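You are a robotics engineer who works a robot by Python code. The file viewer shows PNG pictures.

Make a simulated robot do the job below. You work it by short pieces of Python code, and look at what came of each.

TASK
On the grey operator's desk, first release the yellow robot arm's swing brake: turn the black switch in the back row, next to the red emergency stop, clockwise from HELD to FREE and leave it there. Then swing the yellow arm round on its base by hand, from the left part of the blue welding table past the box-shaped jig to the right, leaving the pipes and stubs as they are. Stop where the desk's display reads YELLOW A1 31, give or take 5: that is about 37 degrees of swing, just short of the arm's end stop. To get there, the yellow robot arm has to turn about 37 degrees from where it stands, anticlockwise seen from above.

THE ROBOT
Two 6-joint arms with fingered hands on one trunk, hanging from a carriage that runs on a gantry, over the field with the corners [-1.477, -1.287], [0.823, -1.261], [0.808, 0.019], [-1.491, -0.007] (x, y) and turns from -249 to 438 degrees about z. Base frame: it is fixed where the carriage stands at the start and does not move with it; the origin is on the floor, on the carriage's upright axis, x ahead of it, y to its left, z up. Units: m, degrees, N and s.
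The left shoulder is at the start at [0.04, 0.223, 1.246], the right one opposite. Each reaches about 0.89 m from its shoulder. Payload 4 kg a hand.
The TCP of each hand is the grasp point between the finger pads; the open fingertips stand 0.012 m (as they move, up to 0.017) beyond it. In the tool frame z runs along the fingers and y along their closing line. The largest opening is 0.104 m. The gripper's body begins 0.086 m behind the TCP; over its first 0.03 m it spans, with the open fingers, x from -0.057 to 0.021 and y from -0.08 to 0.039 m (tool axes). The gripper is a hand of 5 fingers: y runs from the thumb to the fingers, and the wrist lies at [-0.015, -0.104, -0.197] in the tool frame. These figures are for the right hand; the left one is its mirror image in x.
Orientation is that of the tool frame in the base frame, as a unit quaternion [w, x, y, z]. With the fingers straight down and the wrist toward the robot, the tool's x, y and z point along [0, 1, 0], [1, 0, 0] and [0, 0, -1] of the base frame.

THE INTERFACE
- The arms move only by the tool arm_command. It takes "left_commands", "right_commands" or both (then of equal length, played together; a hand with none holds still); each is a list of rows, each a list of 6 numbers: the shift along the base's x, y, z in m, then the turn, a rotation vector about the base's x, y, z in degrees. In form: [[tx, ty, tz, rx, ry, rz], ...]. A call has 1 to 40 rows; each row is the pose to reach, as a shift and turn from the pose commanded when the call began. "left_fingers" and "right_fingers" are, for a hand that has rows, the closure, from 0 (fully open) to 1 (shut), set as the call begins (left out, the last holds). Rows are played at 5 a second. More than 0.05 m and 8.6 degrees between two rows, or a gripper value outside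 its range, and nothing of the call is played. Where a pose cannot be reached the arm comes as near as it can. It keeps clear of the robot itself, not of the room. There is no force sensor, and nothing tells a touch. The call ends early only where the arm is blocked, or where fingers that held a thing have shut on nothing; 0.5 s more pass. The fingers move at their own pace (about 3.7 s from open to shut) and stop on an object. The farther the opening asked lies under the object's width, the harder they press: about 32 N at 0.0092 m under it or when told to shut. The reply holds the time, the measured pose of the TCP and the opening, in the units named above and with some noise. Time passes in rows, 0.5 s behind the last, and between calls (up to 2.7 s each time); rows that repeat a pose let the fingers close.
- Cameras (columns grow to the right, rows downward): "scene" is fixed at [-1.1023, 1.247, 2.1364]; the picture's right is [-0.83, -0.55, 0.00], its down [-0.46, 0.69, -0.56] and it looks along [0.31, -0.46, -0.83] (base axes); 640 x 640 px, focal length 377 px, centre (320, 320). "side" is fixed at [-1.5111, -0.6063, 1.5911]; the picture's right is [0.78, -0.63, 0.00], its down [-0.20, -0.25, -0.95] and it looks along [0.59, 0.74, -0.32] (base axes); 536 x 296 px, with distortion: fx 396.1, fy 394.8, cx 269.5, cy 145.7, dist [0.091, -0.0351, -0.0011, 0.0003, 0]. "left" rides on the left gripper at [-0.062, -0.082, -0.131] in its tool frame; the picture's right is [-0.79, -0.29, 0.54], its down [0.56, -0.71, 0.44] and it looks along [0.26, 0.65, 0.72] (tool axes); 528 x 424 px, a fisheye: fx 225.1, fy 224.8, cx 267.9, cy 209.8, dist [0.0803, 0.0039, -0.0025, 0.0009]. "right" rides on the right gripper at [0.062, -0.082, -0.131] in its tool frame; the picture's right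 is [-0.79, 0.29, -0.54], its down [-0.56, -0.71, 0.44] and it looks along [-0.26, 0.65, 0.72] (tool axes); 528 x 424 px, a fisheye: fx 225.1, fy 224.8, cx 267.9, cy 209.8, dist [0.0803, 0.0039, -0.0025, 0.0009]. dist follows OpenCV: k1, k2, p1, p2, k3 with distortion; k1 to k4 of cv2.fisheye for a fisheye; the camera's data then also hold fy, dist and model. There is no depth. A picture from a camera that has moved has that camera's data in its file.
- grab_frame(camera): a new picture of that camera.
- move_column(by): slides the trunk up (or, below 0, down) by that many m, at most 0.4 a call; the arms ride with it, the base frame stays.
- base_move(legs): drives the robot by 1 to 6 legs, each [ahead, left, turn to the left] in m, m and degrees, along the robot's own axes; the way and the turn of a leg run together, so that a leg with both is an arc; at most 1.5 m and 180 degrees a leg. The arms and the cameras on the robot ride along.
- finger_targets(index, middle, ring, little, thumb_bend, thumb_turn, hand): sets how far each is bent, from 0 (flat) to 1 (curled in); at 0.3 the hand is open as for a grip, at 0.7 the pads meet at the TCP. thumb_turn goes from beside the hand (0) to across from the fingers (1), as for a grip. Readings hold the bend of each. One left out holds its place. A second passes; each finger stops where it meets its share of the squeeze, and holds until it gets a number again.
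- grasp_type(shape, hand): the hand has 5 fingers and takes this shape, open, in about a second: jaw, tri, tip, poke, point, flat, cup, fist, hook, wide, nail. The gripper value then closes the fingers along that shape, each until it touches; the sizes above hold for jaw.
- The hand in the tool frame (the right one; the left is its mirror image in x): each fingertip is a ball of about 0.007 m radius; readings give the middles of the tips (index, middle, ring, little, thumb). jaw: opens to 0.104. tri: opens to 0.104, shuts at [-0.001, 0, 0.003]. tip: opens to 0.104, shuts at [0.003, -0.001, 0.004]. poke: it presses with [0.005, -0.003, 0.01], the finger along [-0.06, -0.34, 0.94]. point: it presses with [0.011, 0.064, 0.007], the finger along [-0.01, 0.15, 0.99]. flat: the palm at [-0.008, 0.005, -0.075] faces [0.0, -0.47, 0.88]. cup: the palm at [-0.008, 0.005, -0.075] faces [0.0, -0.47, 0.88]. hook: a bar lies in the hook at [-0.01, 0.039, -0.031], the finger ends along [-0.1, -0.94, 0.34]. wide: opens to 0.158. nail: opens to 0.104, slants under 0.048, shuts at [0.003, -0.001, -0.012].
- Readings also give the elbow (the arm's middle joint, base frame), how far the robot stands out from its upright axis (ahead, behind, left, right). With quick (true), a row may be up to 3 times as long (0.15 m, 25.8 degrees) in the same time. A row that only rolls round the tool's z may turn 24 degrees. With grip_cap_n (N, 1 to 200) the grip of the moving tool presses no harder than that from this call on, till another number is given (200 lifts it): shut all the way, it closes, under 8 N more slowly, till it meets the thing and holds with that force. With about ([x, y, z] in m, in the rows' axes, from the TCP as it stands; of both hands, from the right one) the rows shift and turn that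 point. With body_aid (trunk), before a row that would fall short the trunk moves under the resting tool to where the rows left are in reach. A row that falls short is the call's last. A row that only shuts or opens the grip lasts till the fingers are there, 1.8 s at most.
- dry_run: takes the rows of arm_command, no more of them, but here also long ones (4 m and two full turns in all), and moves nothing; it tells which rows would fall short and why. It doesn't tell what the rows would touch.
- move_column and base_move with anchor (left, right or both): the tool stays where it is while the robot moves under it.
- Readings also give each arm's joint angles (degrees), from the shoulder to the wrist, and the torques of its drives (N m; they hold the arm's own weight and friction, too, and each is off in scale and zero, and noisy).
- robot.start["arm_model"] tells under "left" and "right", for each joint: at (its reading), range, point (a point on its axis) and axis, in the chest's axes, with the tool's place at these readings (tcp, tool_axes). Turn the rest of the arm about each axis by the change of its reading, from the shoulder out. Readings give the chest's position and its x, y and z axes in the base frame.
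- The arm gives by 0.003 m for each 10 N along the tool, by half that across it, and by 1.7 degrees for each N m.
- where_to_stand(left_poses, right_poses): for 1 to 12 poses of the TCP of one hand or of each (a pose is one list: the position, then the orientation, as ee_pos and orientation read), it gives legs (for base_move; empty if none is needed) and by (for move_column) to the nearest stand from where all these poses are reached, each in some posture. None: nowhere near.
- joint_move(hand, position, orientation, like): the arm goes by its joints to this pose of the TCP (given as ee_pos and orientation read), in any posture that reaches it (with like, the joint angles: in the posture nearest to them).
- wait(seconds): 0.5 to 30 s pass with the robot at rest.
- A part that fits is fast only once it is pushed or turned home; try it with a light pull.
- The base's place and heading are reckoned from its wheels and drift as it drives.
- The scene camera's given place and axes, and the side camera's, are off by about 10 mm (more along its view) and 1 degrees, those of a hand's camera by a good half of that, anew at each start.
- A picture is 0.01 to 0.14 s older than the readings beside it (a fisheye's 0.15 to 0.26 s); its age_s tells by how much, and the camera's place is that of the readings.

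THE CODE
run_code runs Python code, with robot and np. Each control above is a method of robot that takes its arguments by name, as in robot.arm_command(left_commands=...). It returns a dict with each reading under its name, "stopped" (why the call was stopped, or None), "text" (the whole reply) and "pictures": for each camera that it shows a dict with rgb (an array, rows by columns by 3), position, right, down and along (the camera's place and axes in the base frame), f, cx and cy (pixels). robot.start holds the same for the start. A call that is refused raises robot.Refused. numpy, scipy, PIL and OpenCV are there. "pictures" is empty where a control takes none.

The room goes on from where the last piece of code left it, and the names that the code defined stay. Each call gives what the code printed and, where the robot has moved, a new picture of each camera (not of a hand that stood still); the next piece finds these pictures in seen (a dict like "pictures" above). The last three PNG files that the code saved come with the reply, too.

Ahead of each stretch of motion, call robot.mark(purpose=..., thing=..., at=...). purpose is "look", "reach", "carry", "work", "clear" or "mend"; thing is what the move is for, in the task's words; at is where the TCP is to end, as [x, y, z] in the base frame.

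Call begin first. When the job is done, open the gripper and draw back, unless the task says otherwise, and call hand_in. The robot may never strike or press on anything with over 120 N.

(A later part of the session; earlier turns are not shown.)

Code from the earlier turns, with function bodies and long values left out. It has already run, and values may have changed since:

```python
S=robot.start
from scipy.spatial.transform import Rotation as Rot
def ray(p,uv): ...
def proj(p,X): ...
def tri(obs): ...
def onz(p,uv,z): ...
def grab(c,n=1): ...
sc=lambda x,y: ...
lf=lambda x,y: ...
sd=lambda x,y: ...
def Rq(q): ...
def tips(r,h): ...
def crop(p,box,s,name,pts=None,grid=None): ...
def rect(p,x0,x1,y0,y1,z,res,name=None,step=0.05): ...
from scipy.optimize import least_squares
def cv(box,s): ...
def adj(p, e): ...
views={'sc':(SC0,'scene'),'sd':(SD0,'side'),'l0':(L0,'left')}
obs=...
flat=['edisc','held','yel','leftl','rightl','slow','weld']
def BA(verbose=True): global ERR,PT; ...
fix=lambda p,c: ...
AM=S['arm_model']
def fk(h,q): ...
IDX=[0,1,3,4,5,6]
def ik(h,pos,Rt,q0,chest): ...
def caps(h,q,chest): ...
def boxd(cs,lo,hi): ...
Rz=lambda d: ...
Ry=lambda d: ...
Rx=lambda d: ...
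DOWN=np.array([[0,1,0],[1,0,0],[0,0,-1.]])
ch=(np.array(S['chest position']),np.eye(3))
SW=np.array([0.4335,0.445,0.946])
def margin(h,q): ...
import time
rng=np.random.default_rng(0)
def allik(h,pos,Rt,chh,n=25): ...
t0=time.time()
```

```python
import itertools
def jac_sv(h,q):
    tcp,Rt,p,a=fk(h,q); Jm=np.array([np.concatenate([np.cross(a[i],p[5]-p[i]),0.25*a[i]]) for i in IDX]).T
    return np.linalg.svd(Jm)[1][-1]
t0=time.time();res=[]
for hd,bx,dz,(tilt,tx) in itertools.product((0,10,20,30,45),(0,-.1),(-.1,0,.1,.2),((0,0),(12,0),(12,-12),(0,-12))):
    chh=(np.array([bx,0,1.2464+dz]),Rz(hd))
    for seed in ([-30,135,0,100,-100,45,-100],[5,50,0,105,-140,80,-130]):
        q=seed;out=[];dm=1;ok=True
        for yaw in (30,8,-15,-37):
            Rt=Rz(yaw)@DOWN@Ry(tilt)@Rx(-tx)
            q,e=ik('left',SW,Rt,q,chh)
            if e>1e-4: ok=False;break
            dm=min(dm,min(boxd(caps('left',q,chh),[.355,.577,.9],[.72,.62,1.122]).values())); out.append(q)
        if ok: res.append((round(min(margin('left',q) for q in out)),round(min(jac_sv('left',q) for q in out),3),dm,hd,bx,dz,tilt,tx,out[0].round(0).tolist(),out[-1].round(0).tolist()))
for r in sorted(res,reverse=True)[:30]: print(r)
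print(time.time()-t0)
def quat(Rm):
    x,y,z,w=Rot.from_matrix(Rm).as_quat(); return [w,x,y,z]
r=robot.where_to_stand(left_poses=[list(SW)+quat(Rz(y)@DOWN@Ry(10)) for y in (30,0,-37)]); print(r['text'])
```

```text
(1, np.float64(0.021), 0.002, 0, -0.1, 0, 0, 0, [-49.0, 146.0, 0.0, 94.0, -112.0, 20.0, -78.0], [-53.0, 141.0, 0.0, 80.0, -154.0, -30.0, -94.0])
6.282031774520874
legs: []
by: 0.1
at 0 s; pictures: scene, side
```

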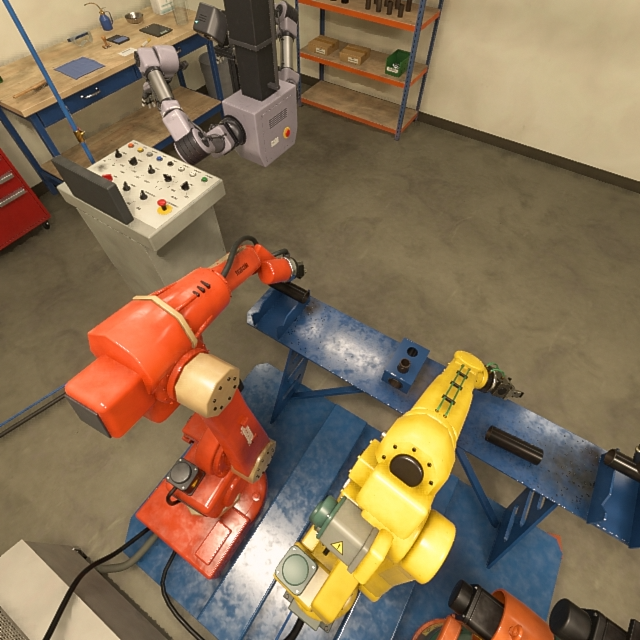

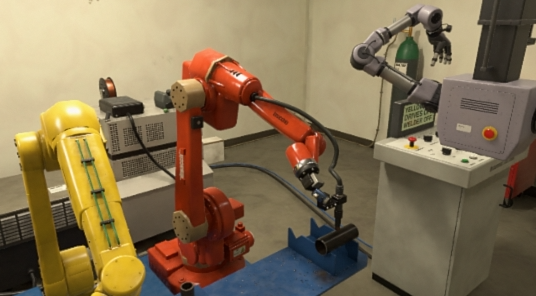

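```python
def rodr(a,th):
    K=np.array([[0,-a[2],a[1]],[a[2],0,-a[0]],[-a[1],a[0],0]])
    return np.eye(3)+np.sin(th)[:,None,None]*K+(1-np.cos(th))[:,None,None]*(K@K)
def vfk(h,Q):
    m=AM[h];N=len(Q);Rm=np.tile(np.eye(3),(N,1,1));t=np.zeros((N,3));P_=[];A_=[]
    for k,i in enumerate(IDX):
        p=np.array(m['point'][i]);a=np.array(m['axis'][i],float);a/=np.linalg.norm(a)
        P_.append(Rm@p+t);A_.append(Rm@a)
        Ri=rodr(a,np.radians(Q[:,k]-m['at'][i]))
        t=np.einsum('nij,nj->ni',Rm,p-Ri@p)+t;Rm=Rm@Ri
    return Rm@np.array(m['tcp'])+t,Rm@np.array(m['tool_axes']).T,np.stack(P_,1),np.stack(A_,1)
def vik(h,Pp,Rr,Q,it=25):
    Q=Q.copy()
    for _ in range(it+1):
        p,Rm,Pj,Aj=vfk(h,Q)
        e=np.concatenate([Pp-p,0.25*Rot.from_matrix(Rr@Rm.transpose(0,2,1)).as_rotvec()],1)
        Jm=np.concatenate([np.cross(Aj,p[:,None]-Pj),0.25*Aj],2).transpose(0,2,1)
        if _==it: break
        lam=1e-6+0.05*(e**2).sum(1)
        d=np.linalg.solve(Jm.transpose(0,2,1)@Jm+lam[:,None,None]*np.eye(6),np.einsum('nji,nj->ni',Jm,e)[...,None])[...,0]
        Q+=np.degrees(d)
    return Q,np.linalg.norm(e,axis=1),np.linalg.svd(Jm,compute_uv=False)[:,-1]
def vmargin(h,Q):
    rg=np.array(AM[h]['range'])[IDX]; return np.minimum(Q-rg[:,0],rg[:,1]-Q).min(1)
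def q7(x):
    q=np.zeros(7);q[IDX]=x;return q
def search(h,cfg,yaws=(30,20,10,0,-10,-20,-30,-37),ns=8):
    cfg=np.repeat(np.array(cfg,float),ns,0);N=len(cfg);rg=np.array(AM[h]['range'])[IDX]
    def tgt(cfg,yaw):
        RcT=Rot.from_euler('z',-cfg[:,0:1],degrees=True).as_matrix()
        Pp=np.einsum('nij,nj->ni',RcT,SW-cfg[:,1:4]-[0,0,1.2464])
        return Pp,RcT@Rz(yaw)@DOWN@Rot.from_euler('YX',np.stack([cfg[:,4],-cfg[:,5]],1),degrees=True).as_matrix()
    Q,e,sv=vik(h,*tgt(cfg,yaws[0]),rng.uniform(rg[:,0],rg[:,1],(N,6)),25)
    Q=(Q+180)%360-180;k=(e<1e-4)&(vmargin(h,Q)>0);Q=Q[k];cfg=cfg[k];sv=sv[k]
    _,k=np.unique(np.hstack([cfg,(Q/3).round()]),axis=0,return_index=True);Q=Q[k];cfg=cfg[k];sv=sv[k]
    Q0=Q.copy();mg=vmargin(h,Q)
    for y in yaws[1:]:
        Qn,e,s=vik(h,*tgt(cfg,y),Q,6);m=vmargin(h,Qn);k=(e<1e-4)&(m>0)&(np.abs(Qn-Q).max(1)<35)
        Q=Qn[k];cfg=cfg[k];Q0=Q0[k];sv=np.minimum(sv,s)[k];mg=np.minimum(mg,m)[k]
    return cfg,Q0,Q,mg,sv
def show(h,R_,n=25):
    cfg,Q0,Q,mg,sv=R_;print(len(cfg))
    for i in np.argsort(-np.minimum(mg/15,sv/0.04))[:n]:
        chh=(cfg[i,1:4]+[0,0,1.2464],Rz(cfg[i,0]))
        print(cfg[i].tolist(),round(mg[i]),round(sv[i],3),min(min(boxd(caps(h,q7(q),chh),[.355,.577,.9],[.72,.62,1.122]).values()) for q in (Q0[i],Q[i])),Q0[i].round().astype(int),Q[i].round().astype(int))
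t0=time.time()
RL=search('left',list(itertools.product((-45,-30,-15,0,15,40,70),(0,-.12),(0,-.12),(-.1,0,.1,.2,.3),(0,15),(0,12))))
show('left',RL,40);print(time.time()-t0)
```

```text
142
[15.0, 0.0, -0.12, 0.1, 15.0, 0.0] 37 0.103 0.038 [ 20  14  90  -8 -76   9] [ 20  34  89  55 -75 -57]
[0.0, -0.12, 0.0, 0.1, 0.0, 0.0] 36 0.093 -0.007 [ 17  20  94   2 -78  30] [ 23  36  83  58 -79 -40]
[15.0, 0.0, -0.12, 0.2, 15.0, 0.0] 35 0.092 0.041 [ 17  12  75 -11 -59  13] [ 20  28  73  53 -65 -70]
[0.0, -0.12, 0.0, 0.1, 15.0, 0.0] 34 0.105 0.036 [ 21  12  87 -17 -81  22] [ 14  34  95  45 -70 -39]
[15.0, 0.0, -0.12, 0.1, 15.0, 12.0] 38 0.09 0.029 [ 12  15  96 -10 -63  12] [ 16  40  86  74 -65 -65]
[0.0, 0.0, 0.0, 0.2, 0.0, 0.0] 40 0.089 -0.007 [ -9  24 103   1 -63  40] [ -5  44  95  66 -58 -40]
[0.0, -0.12, 0.0, 0.2, 15.0, 0.0] 33 0.1 0.037 [ 19  10  72 -21 -64  29] [ 14  27  80  43 -59 -50]
[0.0, 0.0, 0.0, 0.2, 15.0, 0.0] 38 0.088 0.036 [ -3  15  98 -17 -70  31] [-13  40 104  47 -49 -36]
[0.0, -0.12, 0.0, 0.1, 0.0, 12.0] 42 0.087 -0.017 [  9  19  98  -7 -65  35] [ 16  42  85  74 -65 -44]
[15.0, 0.0, -0.12, 0.0, 15.0, 12.0] 34 0.083 0.026 [ 18  18 106  -5 -79   8] [ 19  48  96  77 -70 -53]
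[15.0, -0.12, -0.12, 0.0, 15.0, 12.0] 30 0.08 0.029 [ 37   7  78 -15 -69   6] [ 45  27  68  58 -79 -65]
[15.0, 0.0, -0.12, 0.0, 0.0, 12.0] 31 0.08 -0.016 [ 15  28 109  13 -76  22] [ 30  44  83  81 -84 -50]
[0.0, -0.12, 0.0, 0.2, 0.0, 0.0] 40 0.08 -0.006 [ 14  17  79  -2 -61  31] [ 23  30  67  56 -69 -53]
[15.0, -0.12, -0.12, 0.0, 15.0, 0.0] 30 0.084 0.039 [ 46   7  67 -14 -78   5] [ 48  21  66  41 -85 -62]
[0.0, 0.0, 0.0, 0.3, 0.0, 0.0] 40 0.08 -0.006 [ -6  17  82  -5 -46  39] [  2  33  75  65 -56 -58]
[0.0, -0.12, -0.12, 0.1, 15.0, 0.0] 43 0.079 0.038 [ 23  27  77  -1 -72  20] [ 21  45  75  61 -66 -55]
[0.0, 0.0, 0.0, 0.3, 15.0, 0.0] 34 0.078 0.038 [ -1  11  77 -24 -52  39] [ -6  29  85  49 -43 -54]
[0.0, -0.12, 0.0, 0.0, 0.0, 12.0] 33 0.078 -0.021 [ 16  23 108  -2 -82  32] [ 19  50  95  77 -70 -32]
[0.0, -0.12, 0.0, 0.2, 15.0, 12.0] 33 0.077 0.028 [ 12  10  75 -30 -52  36] [ 10  33  80  63 -49 -61]
[15.0, 0.0, -0.12, 0.1, 0.0, 12.0] 36 0.076 -0.012 [  9  23  98   8 -60  20] [ 27  38  72  77 -79 -63]
[0.0, -0.12, 0.0, 0.0, 15.0, 12.0] 31 0.076 0.022 [ 20  14 103 -19 -84  18] [ 10  51 105  64 -60 -32]
[15.0, 0.0, -0.12, 0.2, 15.0, 12.0] 35 0.075 0.034 [ 10  12  79 -16 -45  18] [ 19  33  69  74 -61 -82]
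[15.0, 0.0, -0.12, 0.1, 0.0, 0.0] 28 0.083 -0.006 [ 17  23  93  13 -75  16] [ 31  33  73  61 -87 -57]
[0.0, -0.12, 0.0, 0.2, 0.0, 12.0] 38 0.072 -0.012 [  8  15  81 -14 -47  39] [ 19  34  67  73 -60 -61]
[0.0, -0.12, -0.12, 0.0, 15.0, 0.0] 28 0.071 0.036 [ 29  31  87   3 -87  17] [ 24  52  85  65 -74 -46]
[15.0, -0.12, -0.12, -0.1, 15.0, 12.0] 27 0.085 0.027 [ 46   8  83 -14 -82   1] [ 52  28  73  57 -88 -57]
[15.0, 0.0, 0.0, 0.2, 0.0, 0.0] 26 0.11 -0.006 [  9   3  91  -7 -64  17] [ 18  18  82  48 -79 -55]
[0.0, -0.12, -0.12, 0.1, 15.0, 12.0] 51 0.069 0.03 [ 14  28  84  -7 -60  27] [ 17  50  73  81 -56 -66]
[15.0, 0.0, 0.0, 0.3, 0.0, 0.0] 26 0.075 -0.004 [ 10   3  70 -10 -45  20] [ 22  15  59  49 -66 -70]
[15.0, 0.0, 0.0, 0.1, 0.0, 12.0] 25 0.101 -0.017 [  5   2 109 -10 -67  16] [ 14  30  98  66 -76 -46]
[0.0, -0.12, 0.0, 0.3, 15.0, 0.0] 32 0.067 0.04 [ 22   9  46 -29 -44  40] [ 20  22  56  47 -46 -67]
[15.0, 0.0, 0.0, 0.1, 0.0, 0.0] 25 0.107 -0.007 [ 13   4 105  -5 -82  14] [ 20  23  97  51 -90 -43]
[15.0, -0.12, -0.12, 0.1, 15.0, 0.0] 29 0.067 0.041 [ 41   6  57 -16 -64  10] [ 45  20  54  42 -73 -70]
[15.0, 0.0, 0.0, 0.2, 0.0, 12.0] 25 0.096 -0.012 [  2   2  93 -13 -48  20] [ 14  24  82  65 -70 -61]
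[0.0, 0.0, -0.12, 0.2, 0.0, 0.0] 53 0.066 -0.005 [ -9  42  91  18 -51  40] [  5  51  71  84 -62 -62]
[0.0, 0.0, -0.12, 0.2, 15.0, 0.0] 52 0.066 0.038 [ -3  33  89   0 -61  34] [ -9  53  86  74 -43 -55]
[0.0, -0.12, -0.12, 0.0, 15.0, 12.0] 40 0.064 0.026 [ 19  34  95   0 -75  23] [ 17  59  84  84 -60 -53]
[-15.0, -0.12, 0.0, 0.2, 15.0, 0.0] 45 0.063 0.036 [ -1  31  87  -6 -70  46] [-16  53  91  55 -36 -27]
[15.0, 0.0, -0.12, -0.1, 0.0, 12.0] 23 0.067 -0.019 [ 26  32 114  18 -91  22] [ 38  47  88  84 -92 -40]
[0.0, -0.12, -0.12, 0.2, 15.0, 0.0] 46 0.061 0.041 [ 23  23  60  -7 -55  24] [ 25  37  57  60 -57 -70]
0.6051559448242188
at 0 s; pictures: none, as the robot has not moved
```

```python
RL=search('left',list(itertools.product((-40,-30,-20,-10,0,10,20,40),(0.05,0,-.06,-.12,-.2),(0,-.06,-.12),(-.2,-.1,0,.1,.2,.3),(0,12,24),(-12,0,12))))
k=(RL[1][:,4]>0)|(RL[1][:,1]>90)
show('left',[a[k] for a in RL],20)
k=(np.abs(RL[0][:,:3]).sum(1)==0)
show('left',[a[k] for a in RL],20)
RR=search('right',list(itertools.product((0,20,40,60,75,90),(0,0.1,.2,.3),(0,-.12),(-.1,0,.1,.2),(0,15),(0,12))))
show('right',RR,15)
k=(RR[1][:,4]>0)&(RR[1][:,1]>90)
show('right',[a[k] for a in RR],10)
```

```text
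126
[-10.0, -0.12, 0.0, 0.0, 12.0, -12.0] 21 0.043 0.065 [-43 126 109  66 -45  94] [-32 108 109  78 -29   6]
[-10.0, -0.12, 0.0, -0.2, 0.0, -12.0] 20 0.04 0.025 [ -8 121 110  93 -61  67] [-14 127  92 139 -53 -31]
[-10.0, -0.12, 0.0, -0.2, 12.0, -12.0] 15 0.039 0.061 [-16 132 109  95 -60  68] [ -4 117 107 107 -52 -11]
[-10.0, -0.12, -0.06, -0.2, 0.0, -12.0] 23 0.036 0.024 [ -4 112 102  90 -67  57] [-16 123  81 141 -59 -40]
[10.0, 0.05, -0.12, -0.2, 12.0, -12.0] 13 0.038 0.057 [-14 134 115  94 -52  56] [ -9 128 106 131 -44 -40]
[-10.0, -0.12, -0.12, -0.2, 0.0, -12.0] 15 0.034 0.024 [ -4 109  92  91 -68  46] [-23 123  66 149 -65 -53]
[0.0, 0.0, 0.0, -0.2, 0.0, -12.0] 17 0.033 0.025 [  0 119 127  89 -64  72] [ -4 125 112 131 -51 -23]
[0.0, -0.06, -0.12, 0.0, 24.0, -12.0] 12 0.045 0.094 [-51 135 101  69 -43  84] [-35 107 106  62 -23   5]
[-10.0, -0.12, -0.06, -0.2, 12.0, -12.0] 24 0.032 0.059 [-14 123 102  91 -65  60] [  0 110  98 107 -60 -21]
[0.0, -0.06, -0.12, -0.1, 24.0, -12.0] 12 0.032 0.093 [-36 135 104  80 -52  70] [-12 101 109  78 -45 -13]
[0.0, -0.06, 0.0, -0.1, 12.0, 0.0] 15 0.031 0.03 [-30 132 125  54 -52 103] [-14 106 119  88 -32  -5]
[10.0, 0.05, -0.12, 0.0, 24.0, -12.0] 11 0.038 0.094 [-47 136 115  56 -47  92] [-31 102 117  54 -29   3]
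[0.0, -0.06, -0.06, -0.1, 12.0, -12.0] 14 0.03 0.059 [-31 133 112  81 -46  76] [-23 123 108 111 -31 -20]
[10.0, 0.05, 0.0, 0.0, 12.0, 0.0] 12 0.029 0.036 [-47 135 132  27 -54 124] [-35 106 126  52 -18  17]
[-10.0, -0.12, 0.0, -0.1, 0.0, -12.0] 27 0.029 0.025 [-17 111 113  76 -57  76] [-22 120  97 130 -41 -28]
[-10.0, -0.2, -0.06, -0.1, 24.0, 0.0] 11 0.029 0.064 [-43 136  96  70 -49  82] [-23 110  98  90 -23 -14]
[0.0, -0.06, -0.12, -0.1, 12.0, -12.0] 20 0.028 0.057 [-30 127 104  83 -47  65] [-25 121  96 124 -35 -38]
[-10.0, -0.12, 0.0, -0.1, 12.0, -12.0] 21 0.028 0.063 [-27 126 112  79 -56  80] [-10 103 111  88 -50  -4]
[0.0, 0.0, 0.0, -0.2, 12.0, -12.0] 11 0.028 0.062 [ -9 136 127  92 -58  75] [  6 110 124 100 -58  -4]
[0.0, -0.06, 0.0, 0.0, 12.0, 0.0] 14 0.028 0.036 [-47 133 120  37 -49 119] [-37 110 115  60 -12  18]
34
[0.0, 0.0, 0.0, 0.2, 0.0, -12.0] 39 0.099 0.024 [ -2  26  99  12 -76  35] [  2  37  94  51 -75 -36]
[0.0, 0.0, 0.0, 0.3, 0.0, -12.0] 43 0.095 0.024 [  1  20  80   7 -59  31] [  7  28  74  47 -65 -50]
[0.0, 0.0, 0.0, 0.2, 0.0, 0.0] 40 0.089 -0.007 [ -9  24 103   1 -63  40] [ -5  44  95  66 -58 -40]
[0.0, 0.0, 0.0, 0.2, 24.0, 0.0] 33 0.092 0.063 [  0  10  93 -28 -72  28] [-16  36 106  34 -44 -35]
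[0.0, 0.0, 0.0, 0.2, 12.0, 0.0] 39 0.088 0.027 [ -4  17  99 -13 -69  33] [-11  41 103  51 -51 -37]
[0.0, 0.0, 0.0, 0.2, 12.0, -12.0] 33 0.1 0.058 [  3  18  95  -4 -82  29] [ -4  34 102  37 -68 -34]
[0.0, 0.0, 0.0, 0.3, 24.0, -12.0] 32 0.101 0.09 [  8   9  68 -25 -66  32] [ -5  20  86  18 -47 -43]
[0.0, 0.0, 0.0, 0.2, 24.0, -12.0] 31 0.104 0.09 [  7  11  89 -21 -84  24] [ -9  28 105  21 -61 -34]
[0.0, 0.0, 0.0, 0.3, 0.0, 0.0] 40 0.08 -0.006 [ -6  17  82  -5 -46  39] [  2  33  75  65 -56 -58]
[0.0, 0.0, 0.0, 0.3, 12.0, 0.0] 35 0.079 0.028 [ -2  12  78 -20 -51  39] [ -5  30  83  52 -46 -55]
[0.0, 0.0, 0.0, 0.3, 24.0, 0.0] 31 0.075 0.065 [  1   8  72 -35 -55  39] [-10  26  87  38 -36 -53]
[0.0, 0.0, 0.0, 0.1, 0.0, -12.0] 25 0.066 0.025 [  0  36 114  21 -90  41] [  1  49 108  61 -79 -23]
[0.0, 0.0, 0.0, 0.2, 0.0, 12.0] 40 0.06 -0.015 [-14  21 102 -14 -49  48] [-11  49  93  86 -45 -53]
[0.0, 0.0, 0.0, 0.2, 12.0, 12.0] 38 0.057 0.017 [-11  15  99 -25 -54  41] [-17  48 100  72 -35 -50]
[0.0, 0.0, 0.0, 0.2, 24.0, 12.0] 33 0.056 0.05 [ -7  10  95 -37 -58  35] [-21  43 104  54 -28 -47]
[0.0, 0.0, 0.0, 0.3, 0.0, 12.0] 39 0.053 -0.008 [-10  16  79 -26 -30  56] [  0  37  71  87 -49 -74]
[0.0, 0.0, 0.0, 0.3, 12.0, 12.0] 35 0.053 0.024 [ -7  12  76 -38 -37  54] [ -7  35  80  79 -38 -75]
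[0.0, 0.0, 0.0, 0.1, 0.0, 0.0] 25 0.051 -0.006 [ -8  34 118   9 -79  45] [-11  62 109  75 -54 -25]
[0.0, 0.0, 0.0, 0.1, 24.0, 0.0] 23 0.051 0.064 [  3  13 109 -24 -88  20] [-22  55 120  35 -46 -14]
[0.0, 0.0, 0.0, 0.1, 12.0, 0.0] 24 0.048 0.028 [ -1  22 114  -7 -87  30] [-18  62 116  56 -47 -17]
68
[90.0, 0.0, -0.12, 0.2, 15.0, 0.0] 26 0.063 0.037 [ 14  13  77 -14 -61  69] [ 38   4  39 -35 -89 134]
[90.0, 0.1, -0.12, 0.2, 15.0, 0.0] 17 0.069 0.037 [ 13   0  80 -28 -64  71] [ 37  -6  41 -41 -95 139]
[75.0, 0.0, 0.0, 0.2, 0.0, 0.0] 15 0.08 0.008 [ 13  -5  81 -33 -69  50] [ 34  -7  47 -39 -99 117]
[90.0, 0.0, 0.0, 0.2, 15.0, 0.0] 14 0.115 0.037 [ -8  18 101 -11 -65  75] [  13    5   78  -33 -101  127]
[75.0, 0.0, 0.0, 0.2, 15.0, 0.0] 13 0.102 0.037 [  7  -1  89 -20 -61  54] [ 25 -10  60 -48 -91 123]
[75.0, 0.0, 0.0, 0.2, 0.0, 12.0] 12 0.05 -0.007 [  8  -8  80 -48 -58  59] [ 40  -9  30 -49 -99 125]
[90.0, 0.1, 0.0, 0.2, 15.0, 0.0] 12 0.109 0.037 [ -7  -1 103 -28 -67  69] [  13   -8   78  -46 -103  129]
[75.0, 0.0, -0.12, 0.1, 15.0, 0.0] 12 0.05 0.037 [ 30  -5  75 -22 -70  52] [ 52 -11  30 -45 -92 128]
[90.0, 0.0, 0.0, 0.2, 15.0, 12.0] 12 0.098 0.017 [-10  12  97 -32 -57  83] [  18    2   65  -45 -103  130]
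[75.0, 0.0, 0.0, 0.1, 15.0, 0.0] 12 0.116 0.037 [ 11  -1 104 -18 -79  48] [  27  -11   75  -51 -103  111]
[75.0, 0.0, 0.0, 0.2, 15.0, 12.0] 12 0.076 0.017 [  3  -5  86 -38 -49  65] [ 30 -11  44 -58 -94 132]
[75.0, 0.0, -0.12, 0.0, 15.0, 0.0] 11 0.076 0.037 [ 36  -5  85 -22 -84  47] [  54  -12   45  -47 -104  117]
[90.0, 0.0, -0.12, 0.1, 15.0, 0.0] 10 0.098 0.037 [ 16  15  92 -10 -78  64] [  37    4   59  -36 -105  123]
[90.0, 0.0, -0.12, 0.1, 15.0, 12.0] 10 0.072 0.017 [ 13  10  91 -27 -70  69] [  43    2   43  -46 -105  128]
[90.0, 0.1, -0.12, 0.2, 0.0, 0.0] 18 0.027 0.008 [ 21  -3  70 -36 -74  66] [ 50  -3  20 -30 -95 134]
0
at 0 s; pictures: none, as the robot has not moved
```

```python
ch2=(np.array([0,0,1.4464]),np.eye(3))
RG=Rz(30)@DOWN@Ry(14)@Rx(4)
qs=np.array(S['left_joint angles'])
for back in (0.10,0.14,0.18):
    pre=SW-RG[:,2]*back
    qp,e=ik('left',pre,RG,[-4,17,0,99,-13,-69,33],ch2); print(back,pre,qp.round(0),e)
pre=SW-RG[:,2]*0.14
qp,e=ik('left',pre,RG,[-4,17,0,99,-13,-69,33],ch2)
for s in np.linspace(0,1,11):
    q=qs+(qp-qs)*s; t,Rt,p,a=fk('left',q); cs=caps('left',q,ch2)
    print(round(s,1),'tcp',(t+ch2[0]).round(2),'elbow',cs[0][2].round(2),'wrist',cs[5][1].round(2),min(boxd(cs,[.355,.577,.9],[.72,.62,1.122]).values()),min(boxd(cs,[.22,.1,0],[.9,.62,.97]).values()))
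q=qp
for yaw in (30,15,0,-15,-30,-38):
    q,e=ik('left',SW,Rz(yaw-30)@RG,q,ch2); cs=caps('left',q,ch2); print(yaw,q.round(),min(boxd(cs,[.355,.577,.9],[.72,.62,1.122]).values()),boxd(cs,[.22,.1,0],[.9,.62,.97]))
```

```text
0.1 [0.4516 0.4276 1.0428] [  6.  16.   0. 109. -12. -92.  25.] 4.629295662258633e-15
0.14 [0.4589 0.4206 1.0815] [ 10.  15.   0. 111. -12. -98.  22.] 1.026284076460132e-12
0.18 [0.4661 0.4137 1.1202] [  15.   14.    0.  113.  -13. -104.   19.] 1.8682238710138336e-11
0.0 tcp [0.21 0.32 1.57] elbow [-0.11  0.49  1.6 ] wrist [0.1  0.33 1.76] 0.524 0.459
0.1 tcp [0.27 0.26 1.6 ] elbow [-0.06  0.53  1.58] wrist [0.14 0.36 1.75] 0.514 0.459
0.2 tcp [0.32 0.22 1.66] elbow [-0.    0.55  1.54] wrist [0.19 0.39 1.72] 0.445 0.459
0.3 tcp [0.36 0.23 1.73] elbow [0.05 0.57 1.49] wrist [0.23 0.41 1.69] 0.374 0.445
0.4 tcp [0.4  0.29 1.77] elbow [0.09 0.56 1.43] wrist [0.27 0.43 1.65] 0.304 0.378
0.5 tcp [0.45 0.39 1.76] elbow [0.12 0.55 1.37] wrist [0.31 0.44 1.59] 0.243 0.312
0.6 tcp [0.51 0.49 1.68] elbow [0.14 0.52 1.31] wrist [0.34 0.44 1.54] 0.2 0.25
0.7 tcp [0.55 0.55 1.54] elbow [0.16 0.48 1.25] wrist [0.37 0.43 1.47] 0.186 0.195
0.8 tcp [0.55 0.56 1.37] elbow [0.16 0.43 1.2 ] wrist [0.39 0.41 1.41] 0.172 0.151
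0.9 tcp [0.52 0.51 1.21] elbow [0.15 0.38 1.15] wrist [0.4  0.38 1.34] 0.145 0.122
1.0 tcp [0.46 0.42 1.08] elbow [0.13 0.31 1.12] wrist [0.4  0.35 1.28] 0.118 0.113
30 [ -1.  16.   0.  97. -13. -74.  30.] 0.088 {'upper': 0.163, 'elbow': 0.149, 'fore0': 0.093, 'fore': 0.096, 'wrist': 0.1, 'hand': 0.012, 'cam': 0.068}
15 [ -5.  20.   0. 101.  -3. -68.  18.] 0.09 {'upper': 0.182, 'elbow': 0.168, 'fore0': 0.107, 'fore': 0.104, 'wrist': 0.105, 'hand': 0.012, 'cam': 0.068}
0 [ -8.  25.   0. 103.   8. -63.   5.] 0.092 {'upper': 0.201, 'elbow': 0.185, 'fore0': 0.124, 'fore': 0.115, 'wrist': 0.112, 'hand': 0.012, 'cam': 0.068}
-15 [-10.  30.   0. 104.  21. -58. -10.] 0.079 {'upper': 0.218, 'elbow': 0.2, 'fore0': 0.141, 'fore': 0.128, 'wrist': 0.12, 'hand': 0.012, 'cam': 0.068}
-30 [-10.  36.   0. 104.  36. -56. -26.] 0.053 {'upper': 0.23, 'elbow': 0.21, 'fore0': 0.155, 'fore': 0.141, 'wrist': 0.129, 'hand': 0.012, 'cam': 0.068}
-38 [-10.  39.   0. 103.  44. -55. -36.] 0.04 {'upper': 0.235, 'elbow': 0.213, 'fore0': 0.162, 'fore': 0.149, 'wrist': 0.127, 'hand': 0.012, 'cam': 0.068}
at 0 s; pictures: none, as the robot has not moved
```

```python
def st(r,h='left'):
    print('t',r['t'],'stopped',r['stopped'])
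    for k in ('ee_pos','orientation','opening','bend','fingertips','joint angles','joint torques','elbow'): print(' ',k,np.array(r[h+'_'+k]).tolist())
    print('  base',r['robot x, y, heading'],'chest',r['chest position'])
pre=np.array([0.43,0.385,1.09])
robot.mark(purpose='reach',thing='black swing brake switch',at=SW.tolist())
r=robot.move_column(by=0.2); st(r)
qp,e=ik('left',pre,RG,qp,ch2); print(qp,e)
try:
    r=robot.joint_move(hand='left',position=pre.tolist(),orientation=quat(RG),like=qp.tolist()); st(r)
except robot.Refused as ex: print('refused',ex)
```

```text
t 3.0 stopped None
  ee_pos [0.2079, 0.318, 1.5649]
  orientation [0.0, 0.707, 0.707, 0.0]
  opening 0.1036
  bend [0.3, 0.3, 0.3, 0.3, 0.3, 0.98]
  fingertips [[-0.0109, 0.0584, 0.003], [0.0102, 0.0592, 0.0035], [0.031, 0.0592, -0.0003], [0.0551, 0.0547, -0.0189], [0.0, -0.0593, 0.002]]
  joint angles [52.3, 129.0, 0.0, 120.0, -48.8, 85.7, -157.1]
  joint torques [-2.15, 6.36, 0.92, -6.21, 0.53, -0.86, 0.06]
  elbow [-0.1121, 0.4897, 1.6014]
  base [0.0018, -0.002, 0.0] chest [-0.0002, 0.0006, 1.4463]
[   7.3745    7.903     0.      118.3686  -19.4502 -101.5412   18.3648] 1.6493577598067753e-16
t 9.9 stopped None
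  ee_pos [0.4302, 0.3848, 1.0902]
  orientation [-0.123, 0.49, 0.862, 0.031]
  opening 0.1038
  bend [0.3, 0.3, 0.3, 0.3, 0.3, 0.98]
  fingertips [[-0.0109, 0.0584, 0.003], [0.0102, 0.0592, 0.0035], [0.031, 0.0592, -0.0003], [0.0551, 0.0547, -0.0189], [0.0, -0.0593, 0.002]]
  joint angles [7.3, 7.8, 0.0, 118.3, -19.6, -101.5, 18.6]
  joint torques [9.93, 3.4, 0.97, 6.52, -1.03, 0.64, 0.14]
  elbow [0.1151, 0.2716, 1.1121]
  base [0.0018, -0.002, 0.0] chest [-0.0002, 0.0005, 1.4467]
at 10 s; pictures: scene, right, left, side
```

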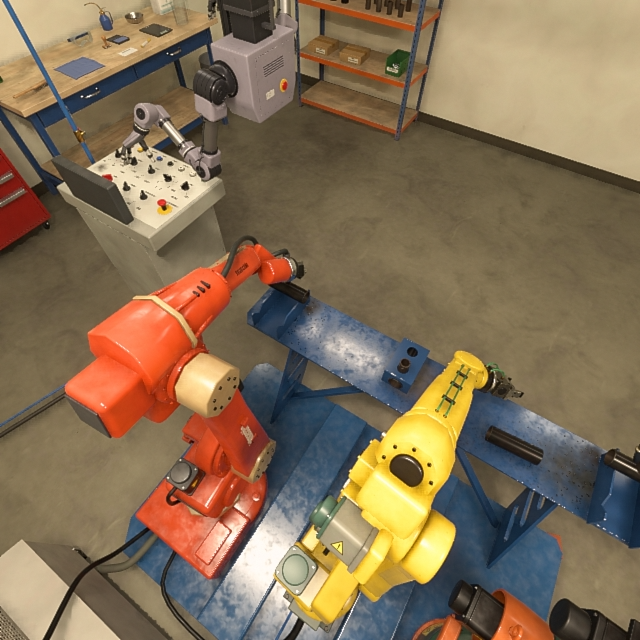

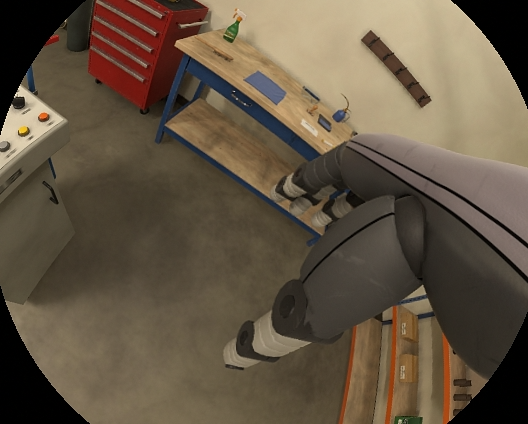

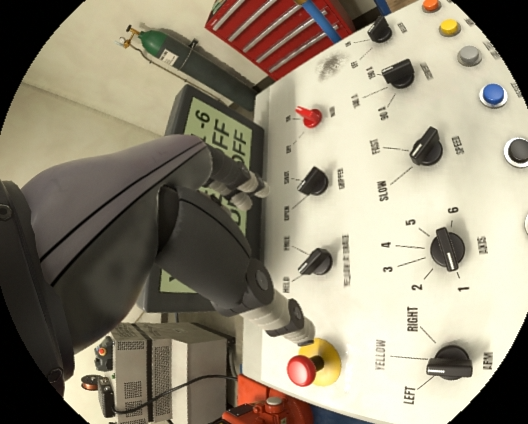

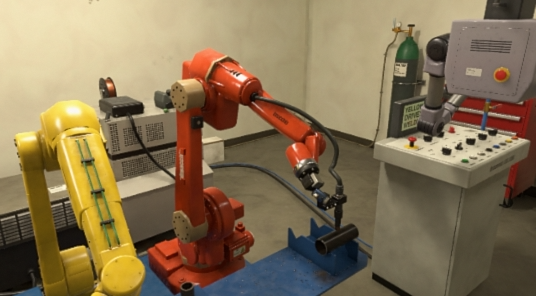

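```python
r1=r
L1=grab('left',6);SD1=grab('side',6);SC1=grab('scene',6)
l1=fix(L1,'left')
_=rect(l1,0.24,0.72,0.2,0.56,0.923,0.0004,'a.png',0.02)
crop(l1,(275,225,360,300),12,'b.png',None,10)
crop(l1,(260,110,528,424),3.5,'c.png',[PT[n] for n in flat+['estop']],20)
```

```text
at 10 s; pictures: a.png, b.png, c.png
```

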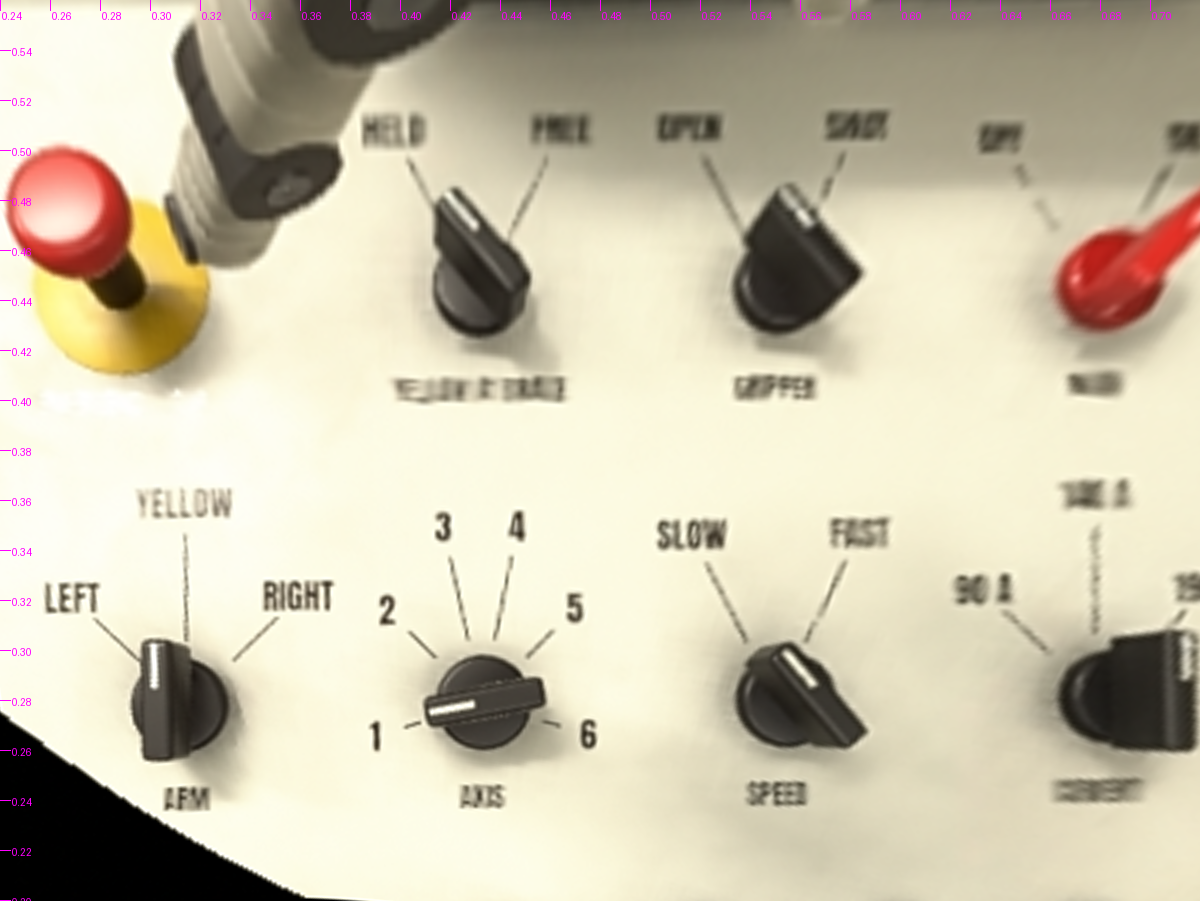

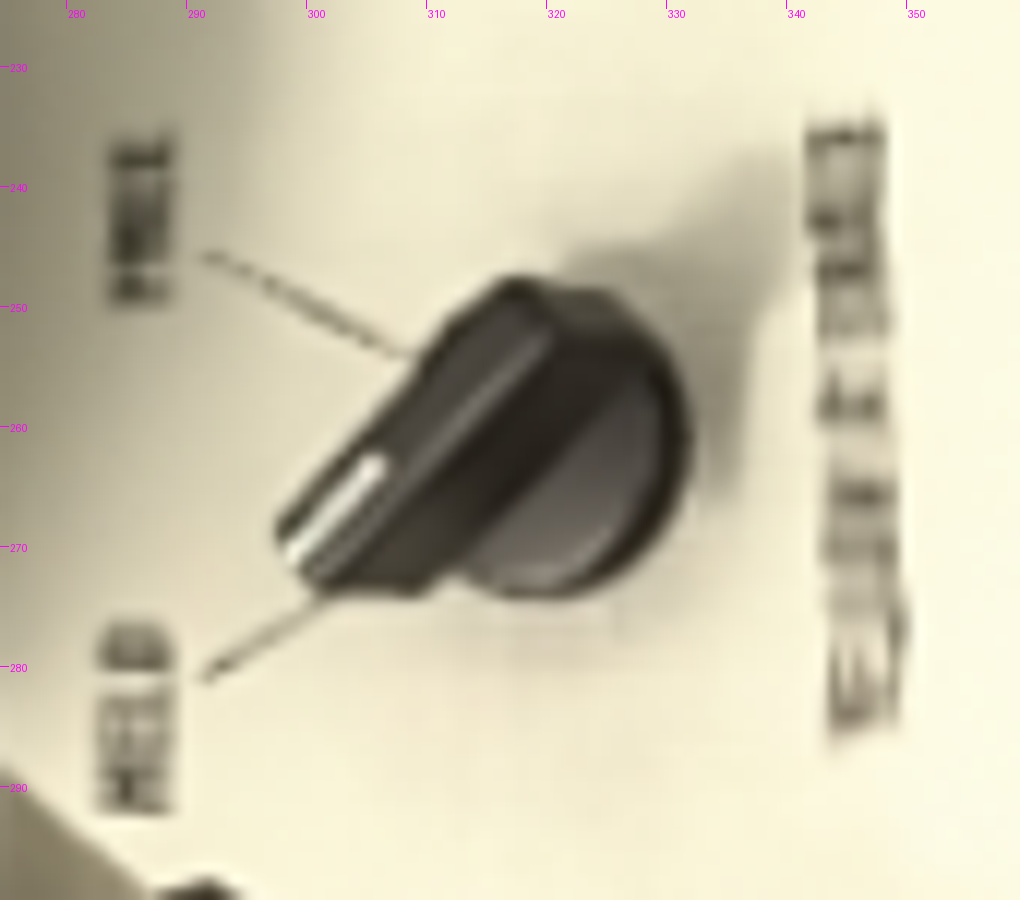

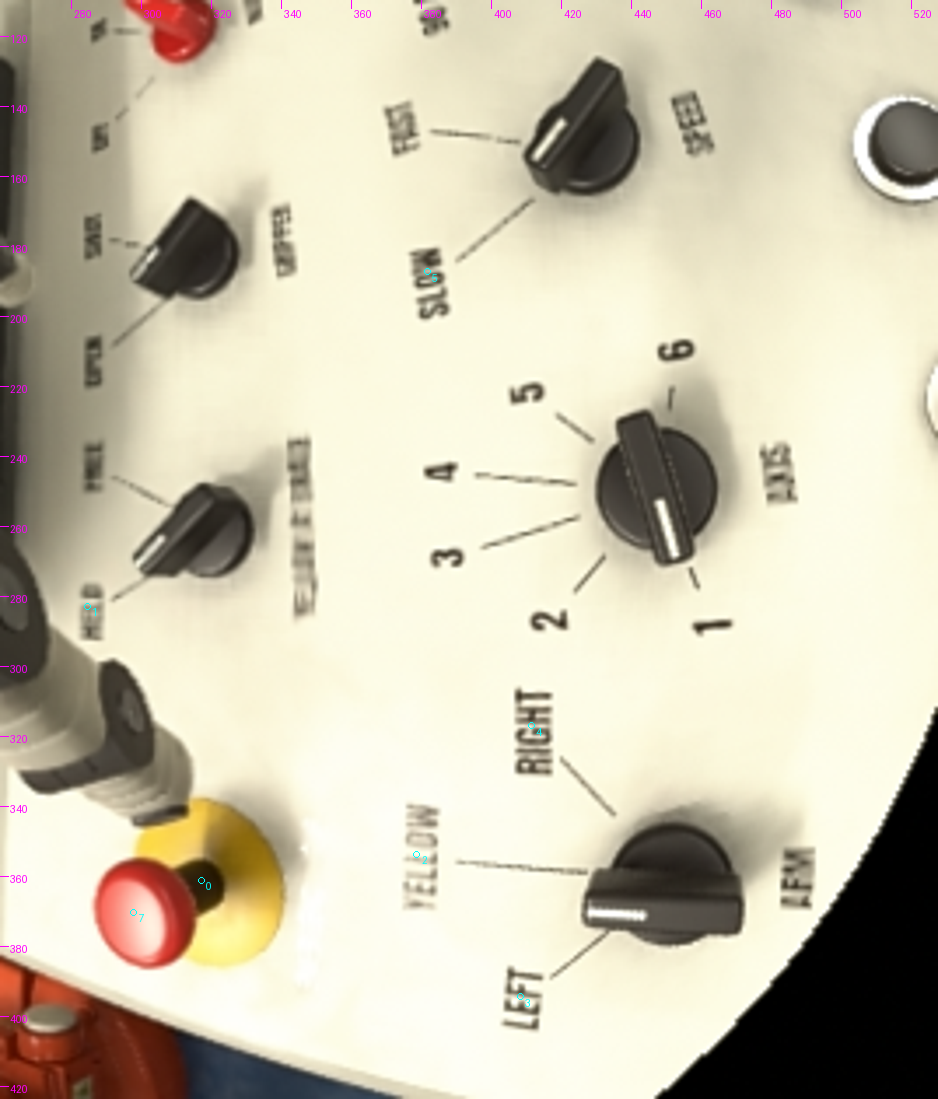

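```python
views['l1']=(L1,'left');K=cv((260,110),3.5)
for n,uv in {'held':(92,612),'yel':(421,857),'leftl':(523,998),'rightl':(534,732),'slow':(431,284),'edisc':(209,882),'estop':(138,913)}.items(): obs[n]['l1']=K(*uv)
BA(False);print(ERR,PT['held'],PT['edisc'])
l1=fix(L1,'left');zt=PT['held'][2]
M=cv((275,225),12)
a=onz(l1,M(203,680),zt);b=onz(l1,M(203,256),zt);print('tick ends',a,b,'disc front',onz(l1,M(693,437),zt),'disc left',onz(l1,M(545,602),zt))
for z in (zt+.024,zt+.028,zt+.032):
    a=onz(l1,M(286,560),z);b=onz(l1,M(535,300),z);print(z,a,b,(a+b)/2,np.degrees(np.arctan2(*(a-b)[[1,0]]))-90,np.linalg.norm(a-b))
print('axis knob',onz(l1,K(657,489),zt+.004))
```

```text
{'scene': array([-0.1394,  0.9535, -0.1787,  0.0016,  0.0024, -0.0048]), 'side': array([-0.2285,  0.2605, -0.1691,  0.0005, -0.0011, -0.0014]), 'left': array([-0.7125,  0.5055,  0.3829, -0.0048,  0.0029,  0.007 ])} [0.3971 0.5083 0.9209] [0.2876 0.4442 0.9207]
tick ends [0.4024 0.4968 0.9209] [0.4586 0.4978 0.9209] disc front [0.4316 0.4251 0.9209] disc left [0.4127 0.4452 0.9209]
0.9449176145670686 [0.4174 0.466  0.9449] [0.4459 0.4318 0.9449] [0.4317 0.4489 0.9449] 39.79799431037691 0.04448284462119603
0.9489176145670686 [0.4173 0.463  0.9489] [0.4453 0.4294 0.9489] [0.4313 0.4462 0.9489] 39.79799431037688 0.043799421012404506
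0.9529176145670686 [0.4172 0.4601 0.9529] [0.4448 0.4269 0.9529] [0.431  0.4435 0.9529] 39.79799431037688 0.04311599740361297
axis knob [0.4334 0.2777 0.9249]
at 10 s; pictures: none, as the robot has not moved
```

```python
cmd={'left':(pre.copy(),RG.copy())}
def ease(n):
    s=np.arange(1,n+1)/n; return s*s*(3-2*s)
def rows_of(h,poses):
    p0,R0=cmd[h]
    return [list(map(float,np.concatenate([p-p0,np.degrees(Rot.from_matrix(R@R0.T).as_rotvec())]))) for p,R in poses]
def line(h,p1,R1,n,via=None,start=None):
    p0,R0=start or cmd[h]; rv=Rot.from_matrix(R1@R0.T).as_rotvec(); out=[]
    for s in ease(n):
        p=p0+(p1-p0)*s if via is None else (1-s)**2*p0+2*s*(1-s)*np.array(via)+s*s*p1
        out.append((p,Rot.from_rotvec(rv*s).as_matrix()@R0))
    return out
def play(h,poses,**kw):
    r=robot.arm_command(**{h+'_commands':rows_of(h,poses)},**kw)
    if r['stopped'] is None: cmd[h]=poses[-1]
    else: print(r['text']); cmd[h]=(np.array(r[h+'_ee_pos']),Rq(r[h+'_orientation']).as_matrix())
    st(r,h); print('  err mm',np.round((np.array(r[h+'_ee_pos'])-poses[-1][0])*1000,1),'deg',np.degrees(Rot.from_matrix(Rq(r[h+'_orientation']).as_matrix()@poses[-1][1].T).as_rotvec()).round(1)); return r
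KC=np.array([0.4315,0.4445,0.942])
RG=Rz(39.5)@DOWN@Ry(14)@Rx(4)
GP=KC-RG@[0.001,0,0.004]
above=GP+[0,0,0.035]
ps=line('left',above,RG,9,via=[above[0],above[1]-0.005,1.06])
allp=ps+[(GP,RG)]+[(KC+Rz(-a)@(GP-KC),Rz(-a)@RG) for a in range(8,81,8)]
print(robot.dry_run(left_commands=rows_of('left',allp))['text'])
q=r1['left_joint angles']
for p,Rm in allp[8:]:
    q,e=ik('left',p,Rm,q,ch2); print(q.round(),round(e,4),min(boxd(caps('left',q,ch2),[.353,.574,.9],[.72,.62,1.122]).values()))
robot.mark(purpose='reach',thing='black swing brake switch',at=GP.tolist())
r=robot.grasp_type(shape='tri',hand='left')
r=play('left',ps,left_fingers=0.62)
print(tips(r,'left'))
L2=grab('left',4);l2=fix(L2,'left')
crop(l2,(200,150,420,370),4.5,'a.png',np.vstack([tips(r,'left')[[0,1,4]],[KC[0],KC[1],0.951],[KC[0],KC[1],zt]]),20)
```

```text
every row is in reach
left fingertips at the last pose, as now bent (base frame): [[0.469, 0.399, 0.936], [0.483, 0.414, 0.94], [0.495, 0.428, 0.949], [0.506, 0.444, 0.973], [0.385, 0.481, 0.948]]
[  2.  15.   0. 100. -16. -85.  36.] 0.0 0.086
[  1.  14.   0.  95. -18. -79.  38.] 0.0 0.086
[ -1.  15.   0.  97. -14. -75.  32.] 0.0 0.087
[ -3.  17.   0.  99.  -9. -72.  25.] 0.0 0.088
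[ -5.  19.   0. 101.  -4. -69.  18.] 0.0 0.089
[ -6.  22.   0. 103.   2. -66.  12.] 0.0 0.09
[ -8.  25.   0. 104.   8. -63.   4.] 0.0 0.091
[ -9.  28.   0. 105.  15. -60.  -3.] 0.0 0.089
[-10.  31.   0. 105.  22. -58. -11.] 0.0 0.076
[-11.  34.   0. 105.  30. -56. -20.] 0.0 0.062
[-11.  37.   0. 104.  38. -55. -29.] 0.0 0.049
[-10.  39.   0. 104.  47. -55. -39.] 0.0 0.035
t 13.1 stopped None
  ee_pos [0.4335, 0.4433, 0.9805]
  orientation [-0.127, 0.422, 0.898, 0.019]
  opening 0.0385
  bend [0.54, 0.55, 0.95, 0.96, 0.56, 1.0]
  fingertips [[-0.0079, 0.0268, 0.004], [0.0092, 0.0272, 0.003], [0.0257, -0.007, -0.0557], [0.0411, -0.0098, -0.0609], [-0.0002, -0.0284, 0.0032]]
  joint angles [2.0, 14.9, 0.0, 100.3, -15.8, -84.7, 35.9]
  joint torques [8.8, 4.76, 0.81, 7.35, -1.36, 0.44, 0.16]
  elbow [0.084, 0.3112, 1.1169]
  base [0.0018, -0.002, 0.0] chest [-0.0002, 0.0006, 1.4467]
  err mm [ 0.6  0.1 -0.1] deg [-0.1  0.3 -0.3]
[[0.4579 0.4552 0.9727]
 [0.448  0.4681 0.9779]
 [0.4242 0.4503 1.0411]
 [0.4138 0.4593 1.0501]
 [0.4113 0.4253 0.9794]]
at 13 s; pictures: scene, left, side, a.png
```

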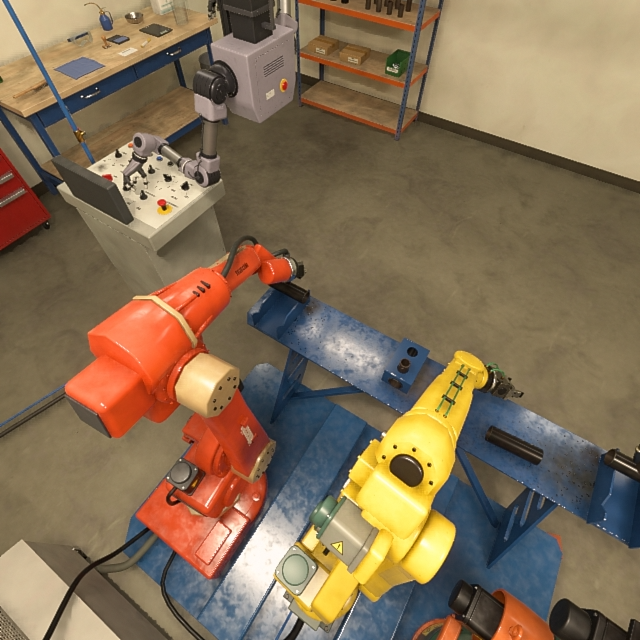

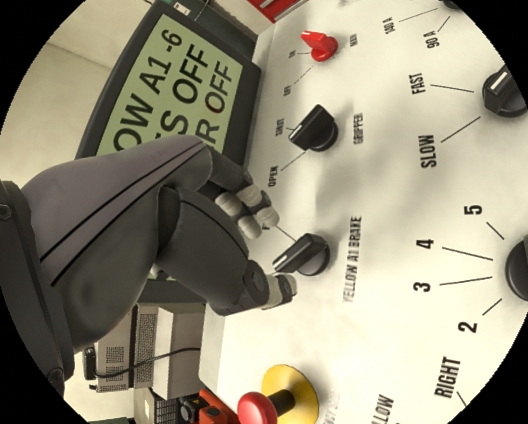

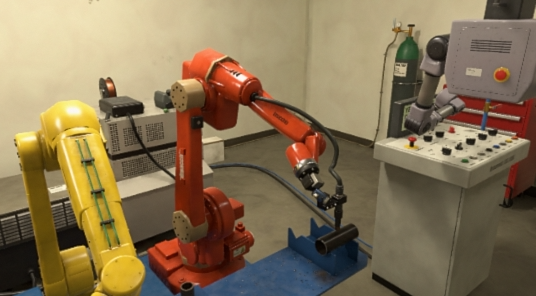

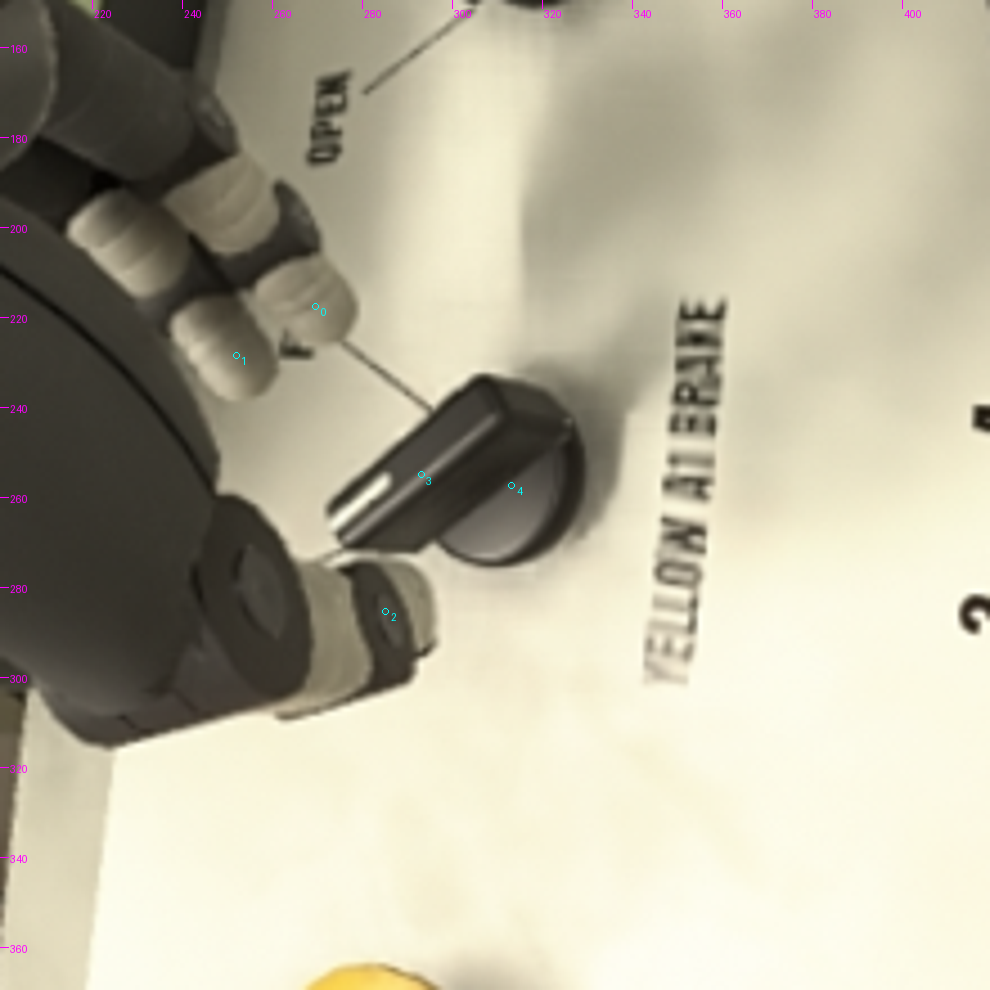

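```python
r2=r
N=cv((200,150),4.5)
print('white inner',tri([(l1,M(380,458)),(l2,N(389,476))]))
print('white outer',tri([(l1,M(288,560)),(l2,N(330,527))]))
print('label',tri([(l1,M(855,430)),(l2,N(686,490))]))
print('tick',onz(l2,N(345,343),zt),onz(l2,N(430,409),zt),'disc',[onz(l2,N(*u),zt) for u in [(585,465),(560,532),(490,567)]])
for z in (.949,.952,.955):
    a=onz(l2,N(330,527),z);b=onz(l2,N(389,476),z);c=onz(l2,N(492,392),z);print(z,a,b,c,(a+c)/2,np.degrees(np.arctan2(*(a-c)[[1,0]]))-90)
_=rect(l2,0.37,0.50,0.39,0.52,zt,0.00015,'a.png',0.01)
_=rect(l2,0.37,0.50,0.39,0.52,0.952,0.00015,'b.png',0.01)
```

```text
white inner (array([0.4294, 0.4451, 0.9576]), [0.0015, 0.0015])
white outer (array([0.4183, 0.4591, 0.9555]), [0.0016, 0.0016])
label (array([0.4351, 0.4298, 0.8669]), [0.0005, 0.0005])
tick [0.4595 0.4957 0.9209] [0.4456 0.4678 0.9209] disc [array([0.4372, 0.4284, 0.9209]), array([0.4237, 0.4321, 0.9209]), array([0.4145, 0.4472, 0.9209])]
0.949 [0.4189 0.4665 0.949 ] [0.4304 0.4535 0.949 ] [0.4474 0.4328 0.949 ] [0.4331 0.4497 0.949 ] 40.324797349305754
0.952 [0.4191 0.4637 0.952 ] [0.4305 0.451  0.952 ] [0.4471 0.4308 0.952 ] [0.4331 0.4472 0.952 ] 40.324797349305754
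0.955 [0.4194 0.461  0.955 ] [0.4305 0.4485 0.955 ] [0.4468 0.4287 0.955 ] [0.4331 0.4448 0.955 ] 40.324797349305726
at 13 s; pictures: a.png, b.png
```

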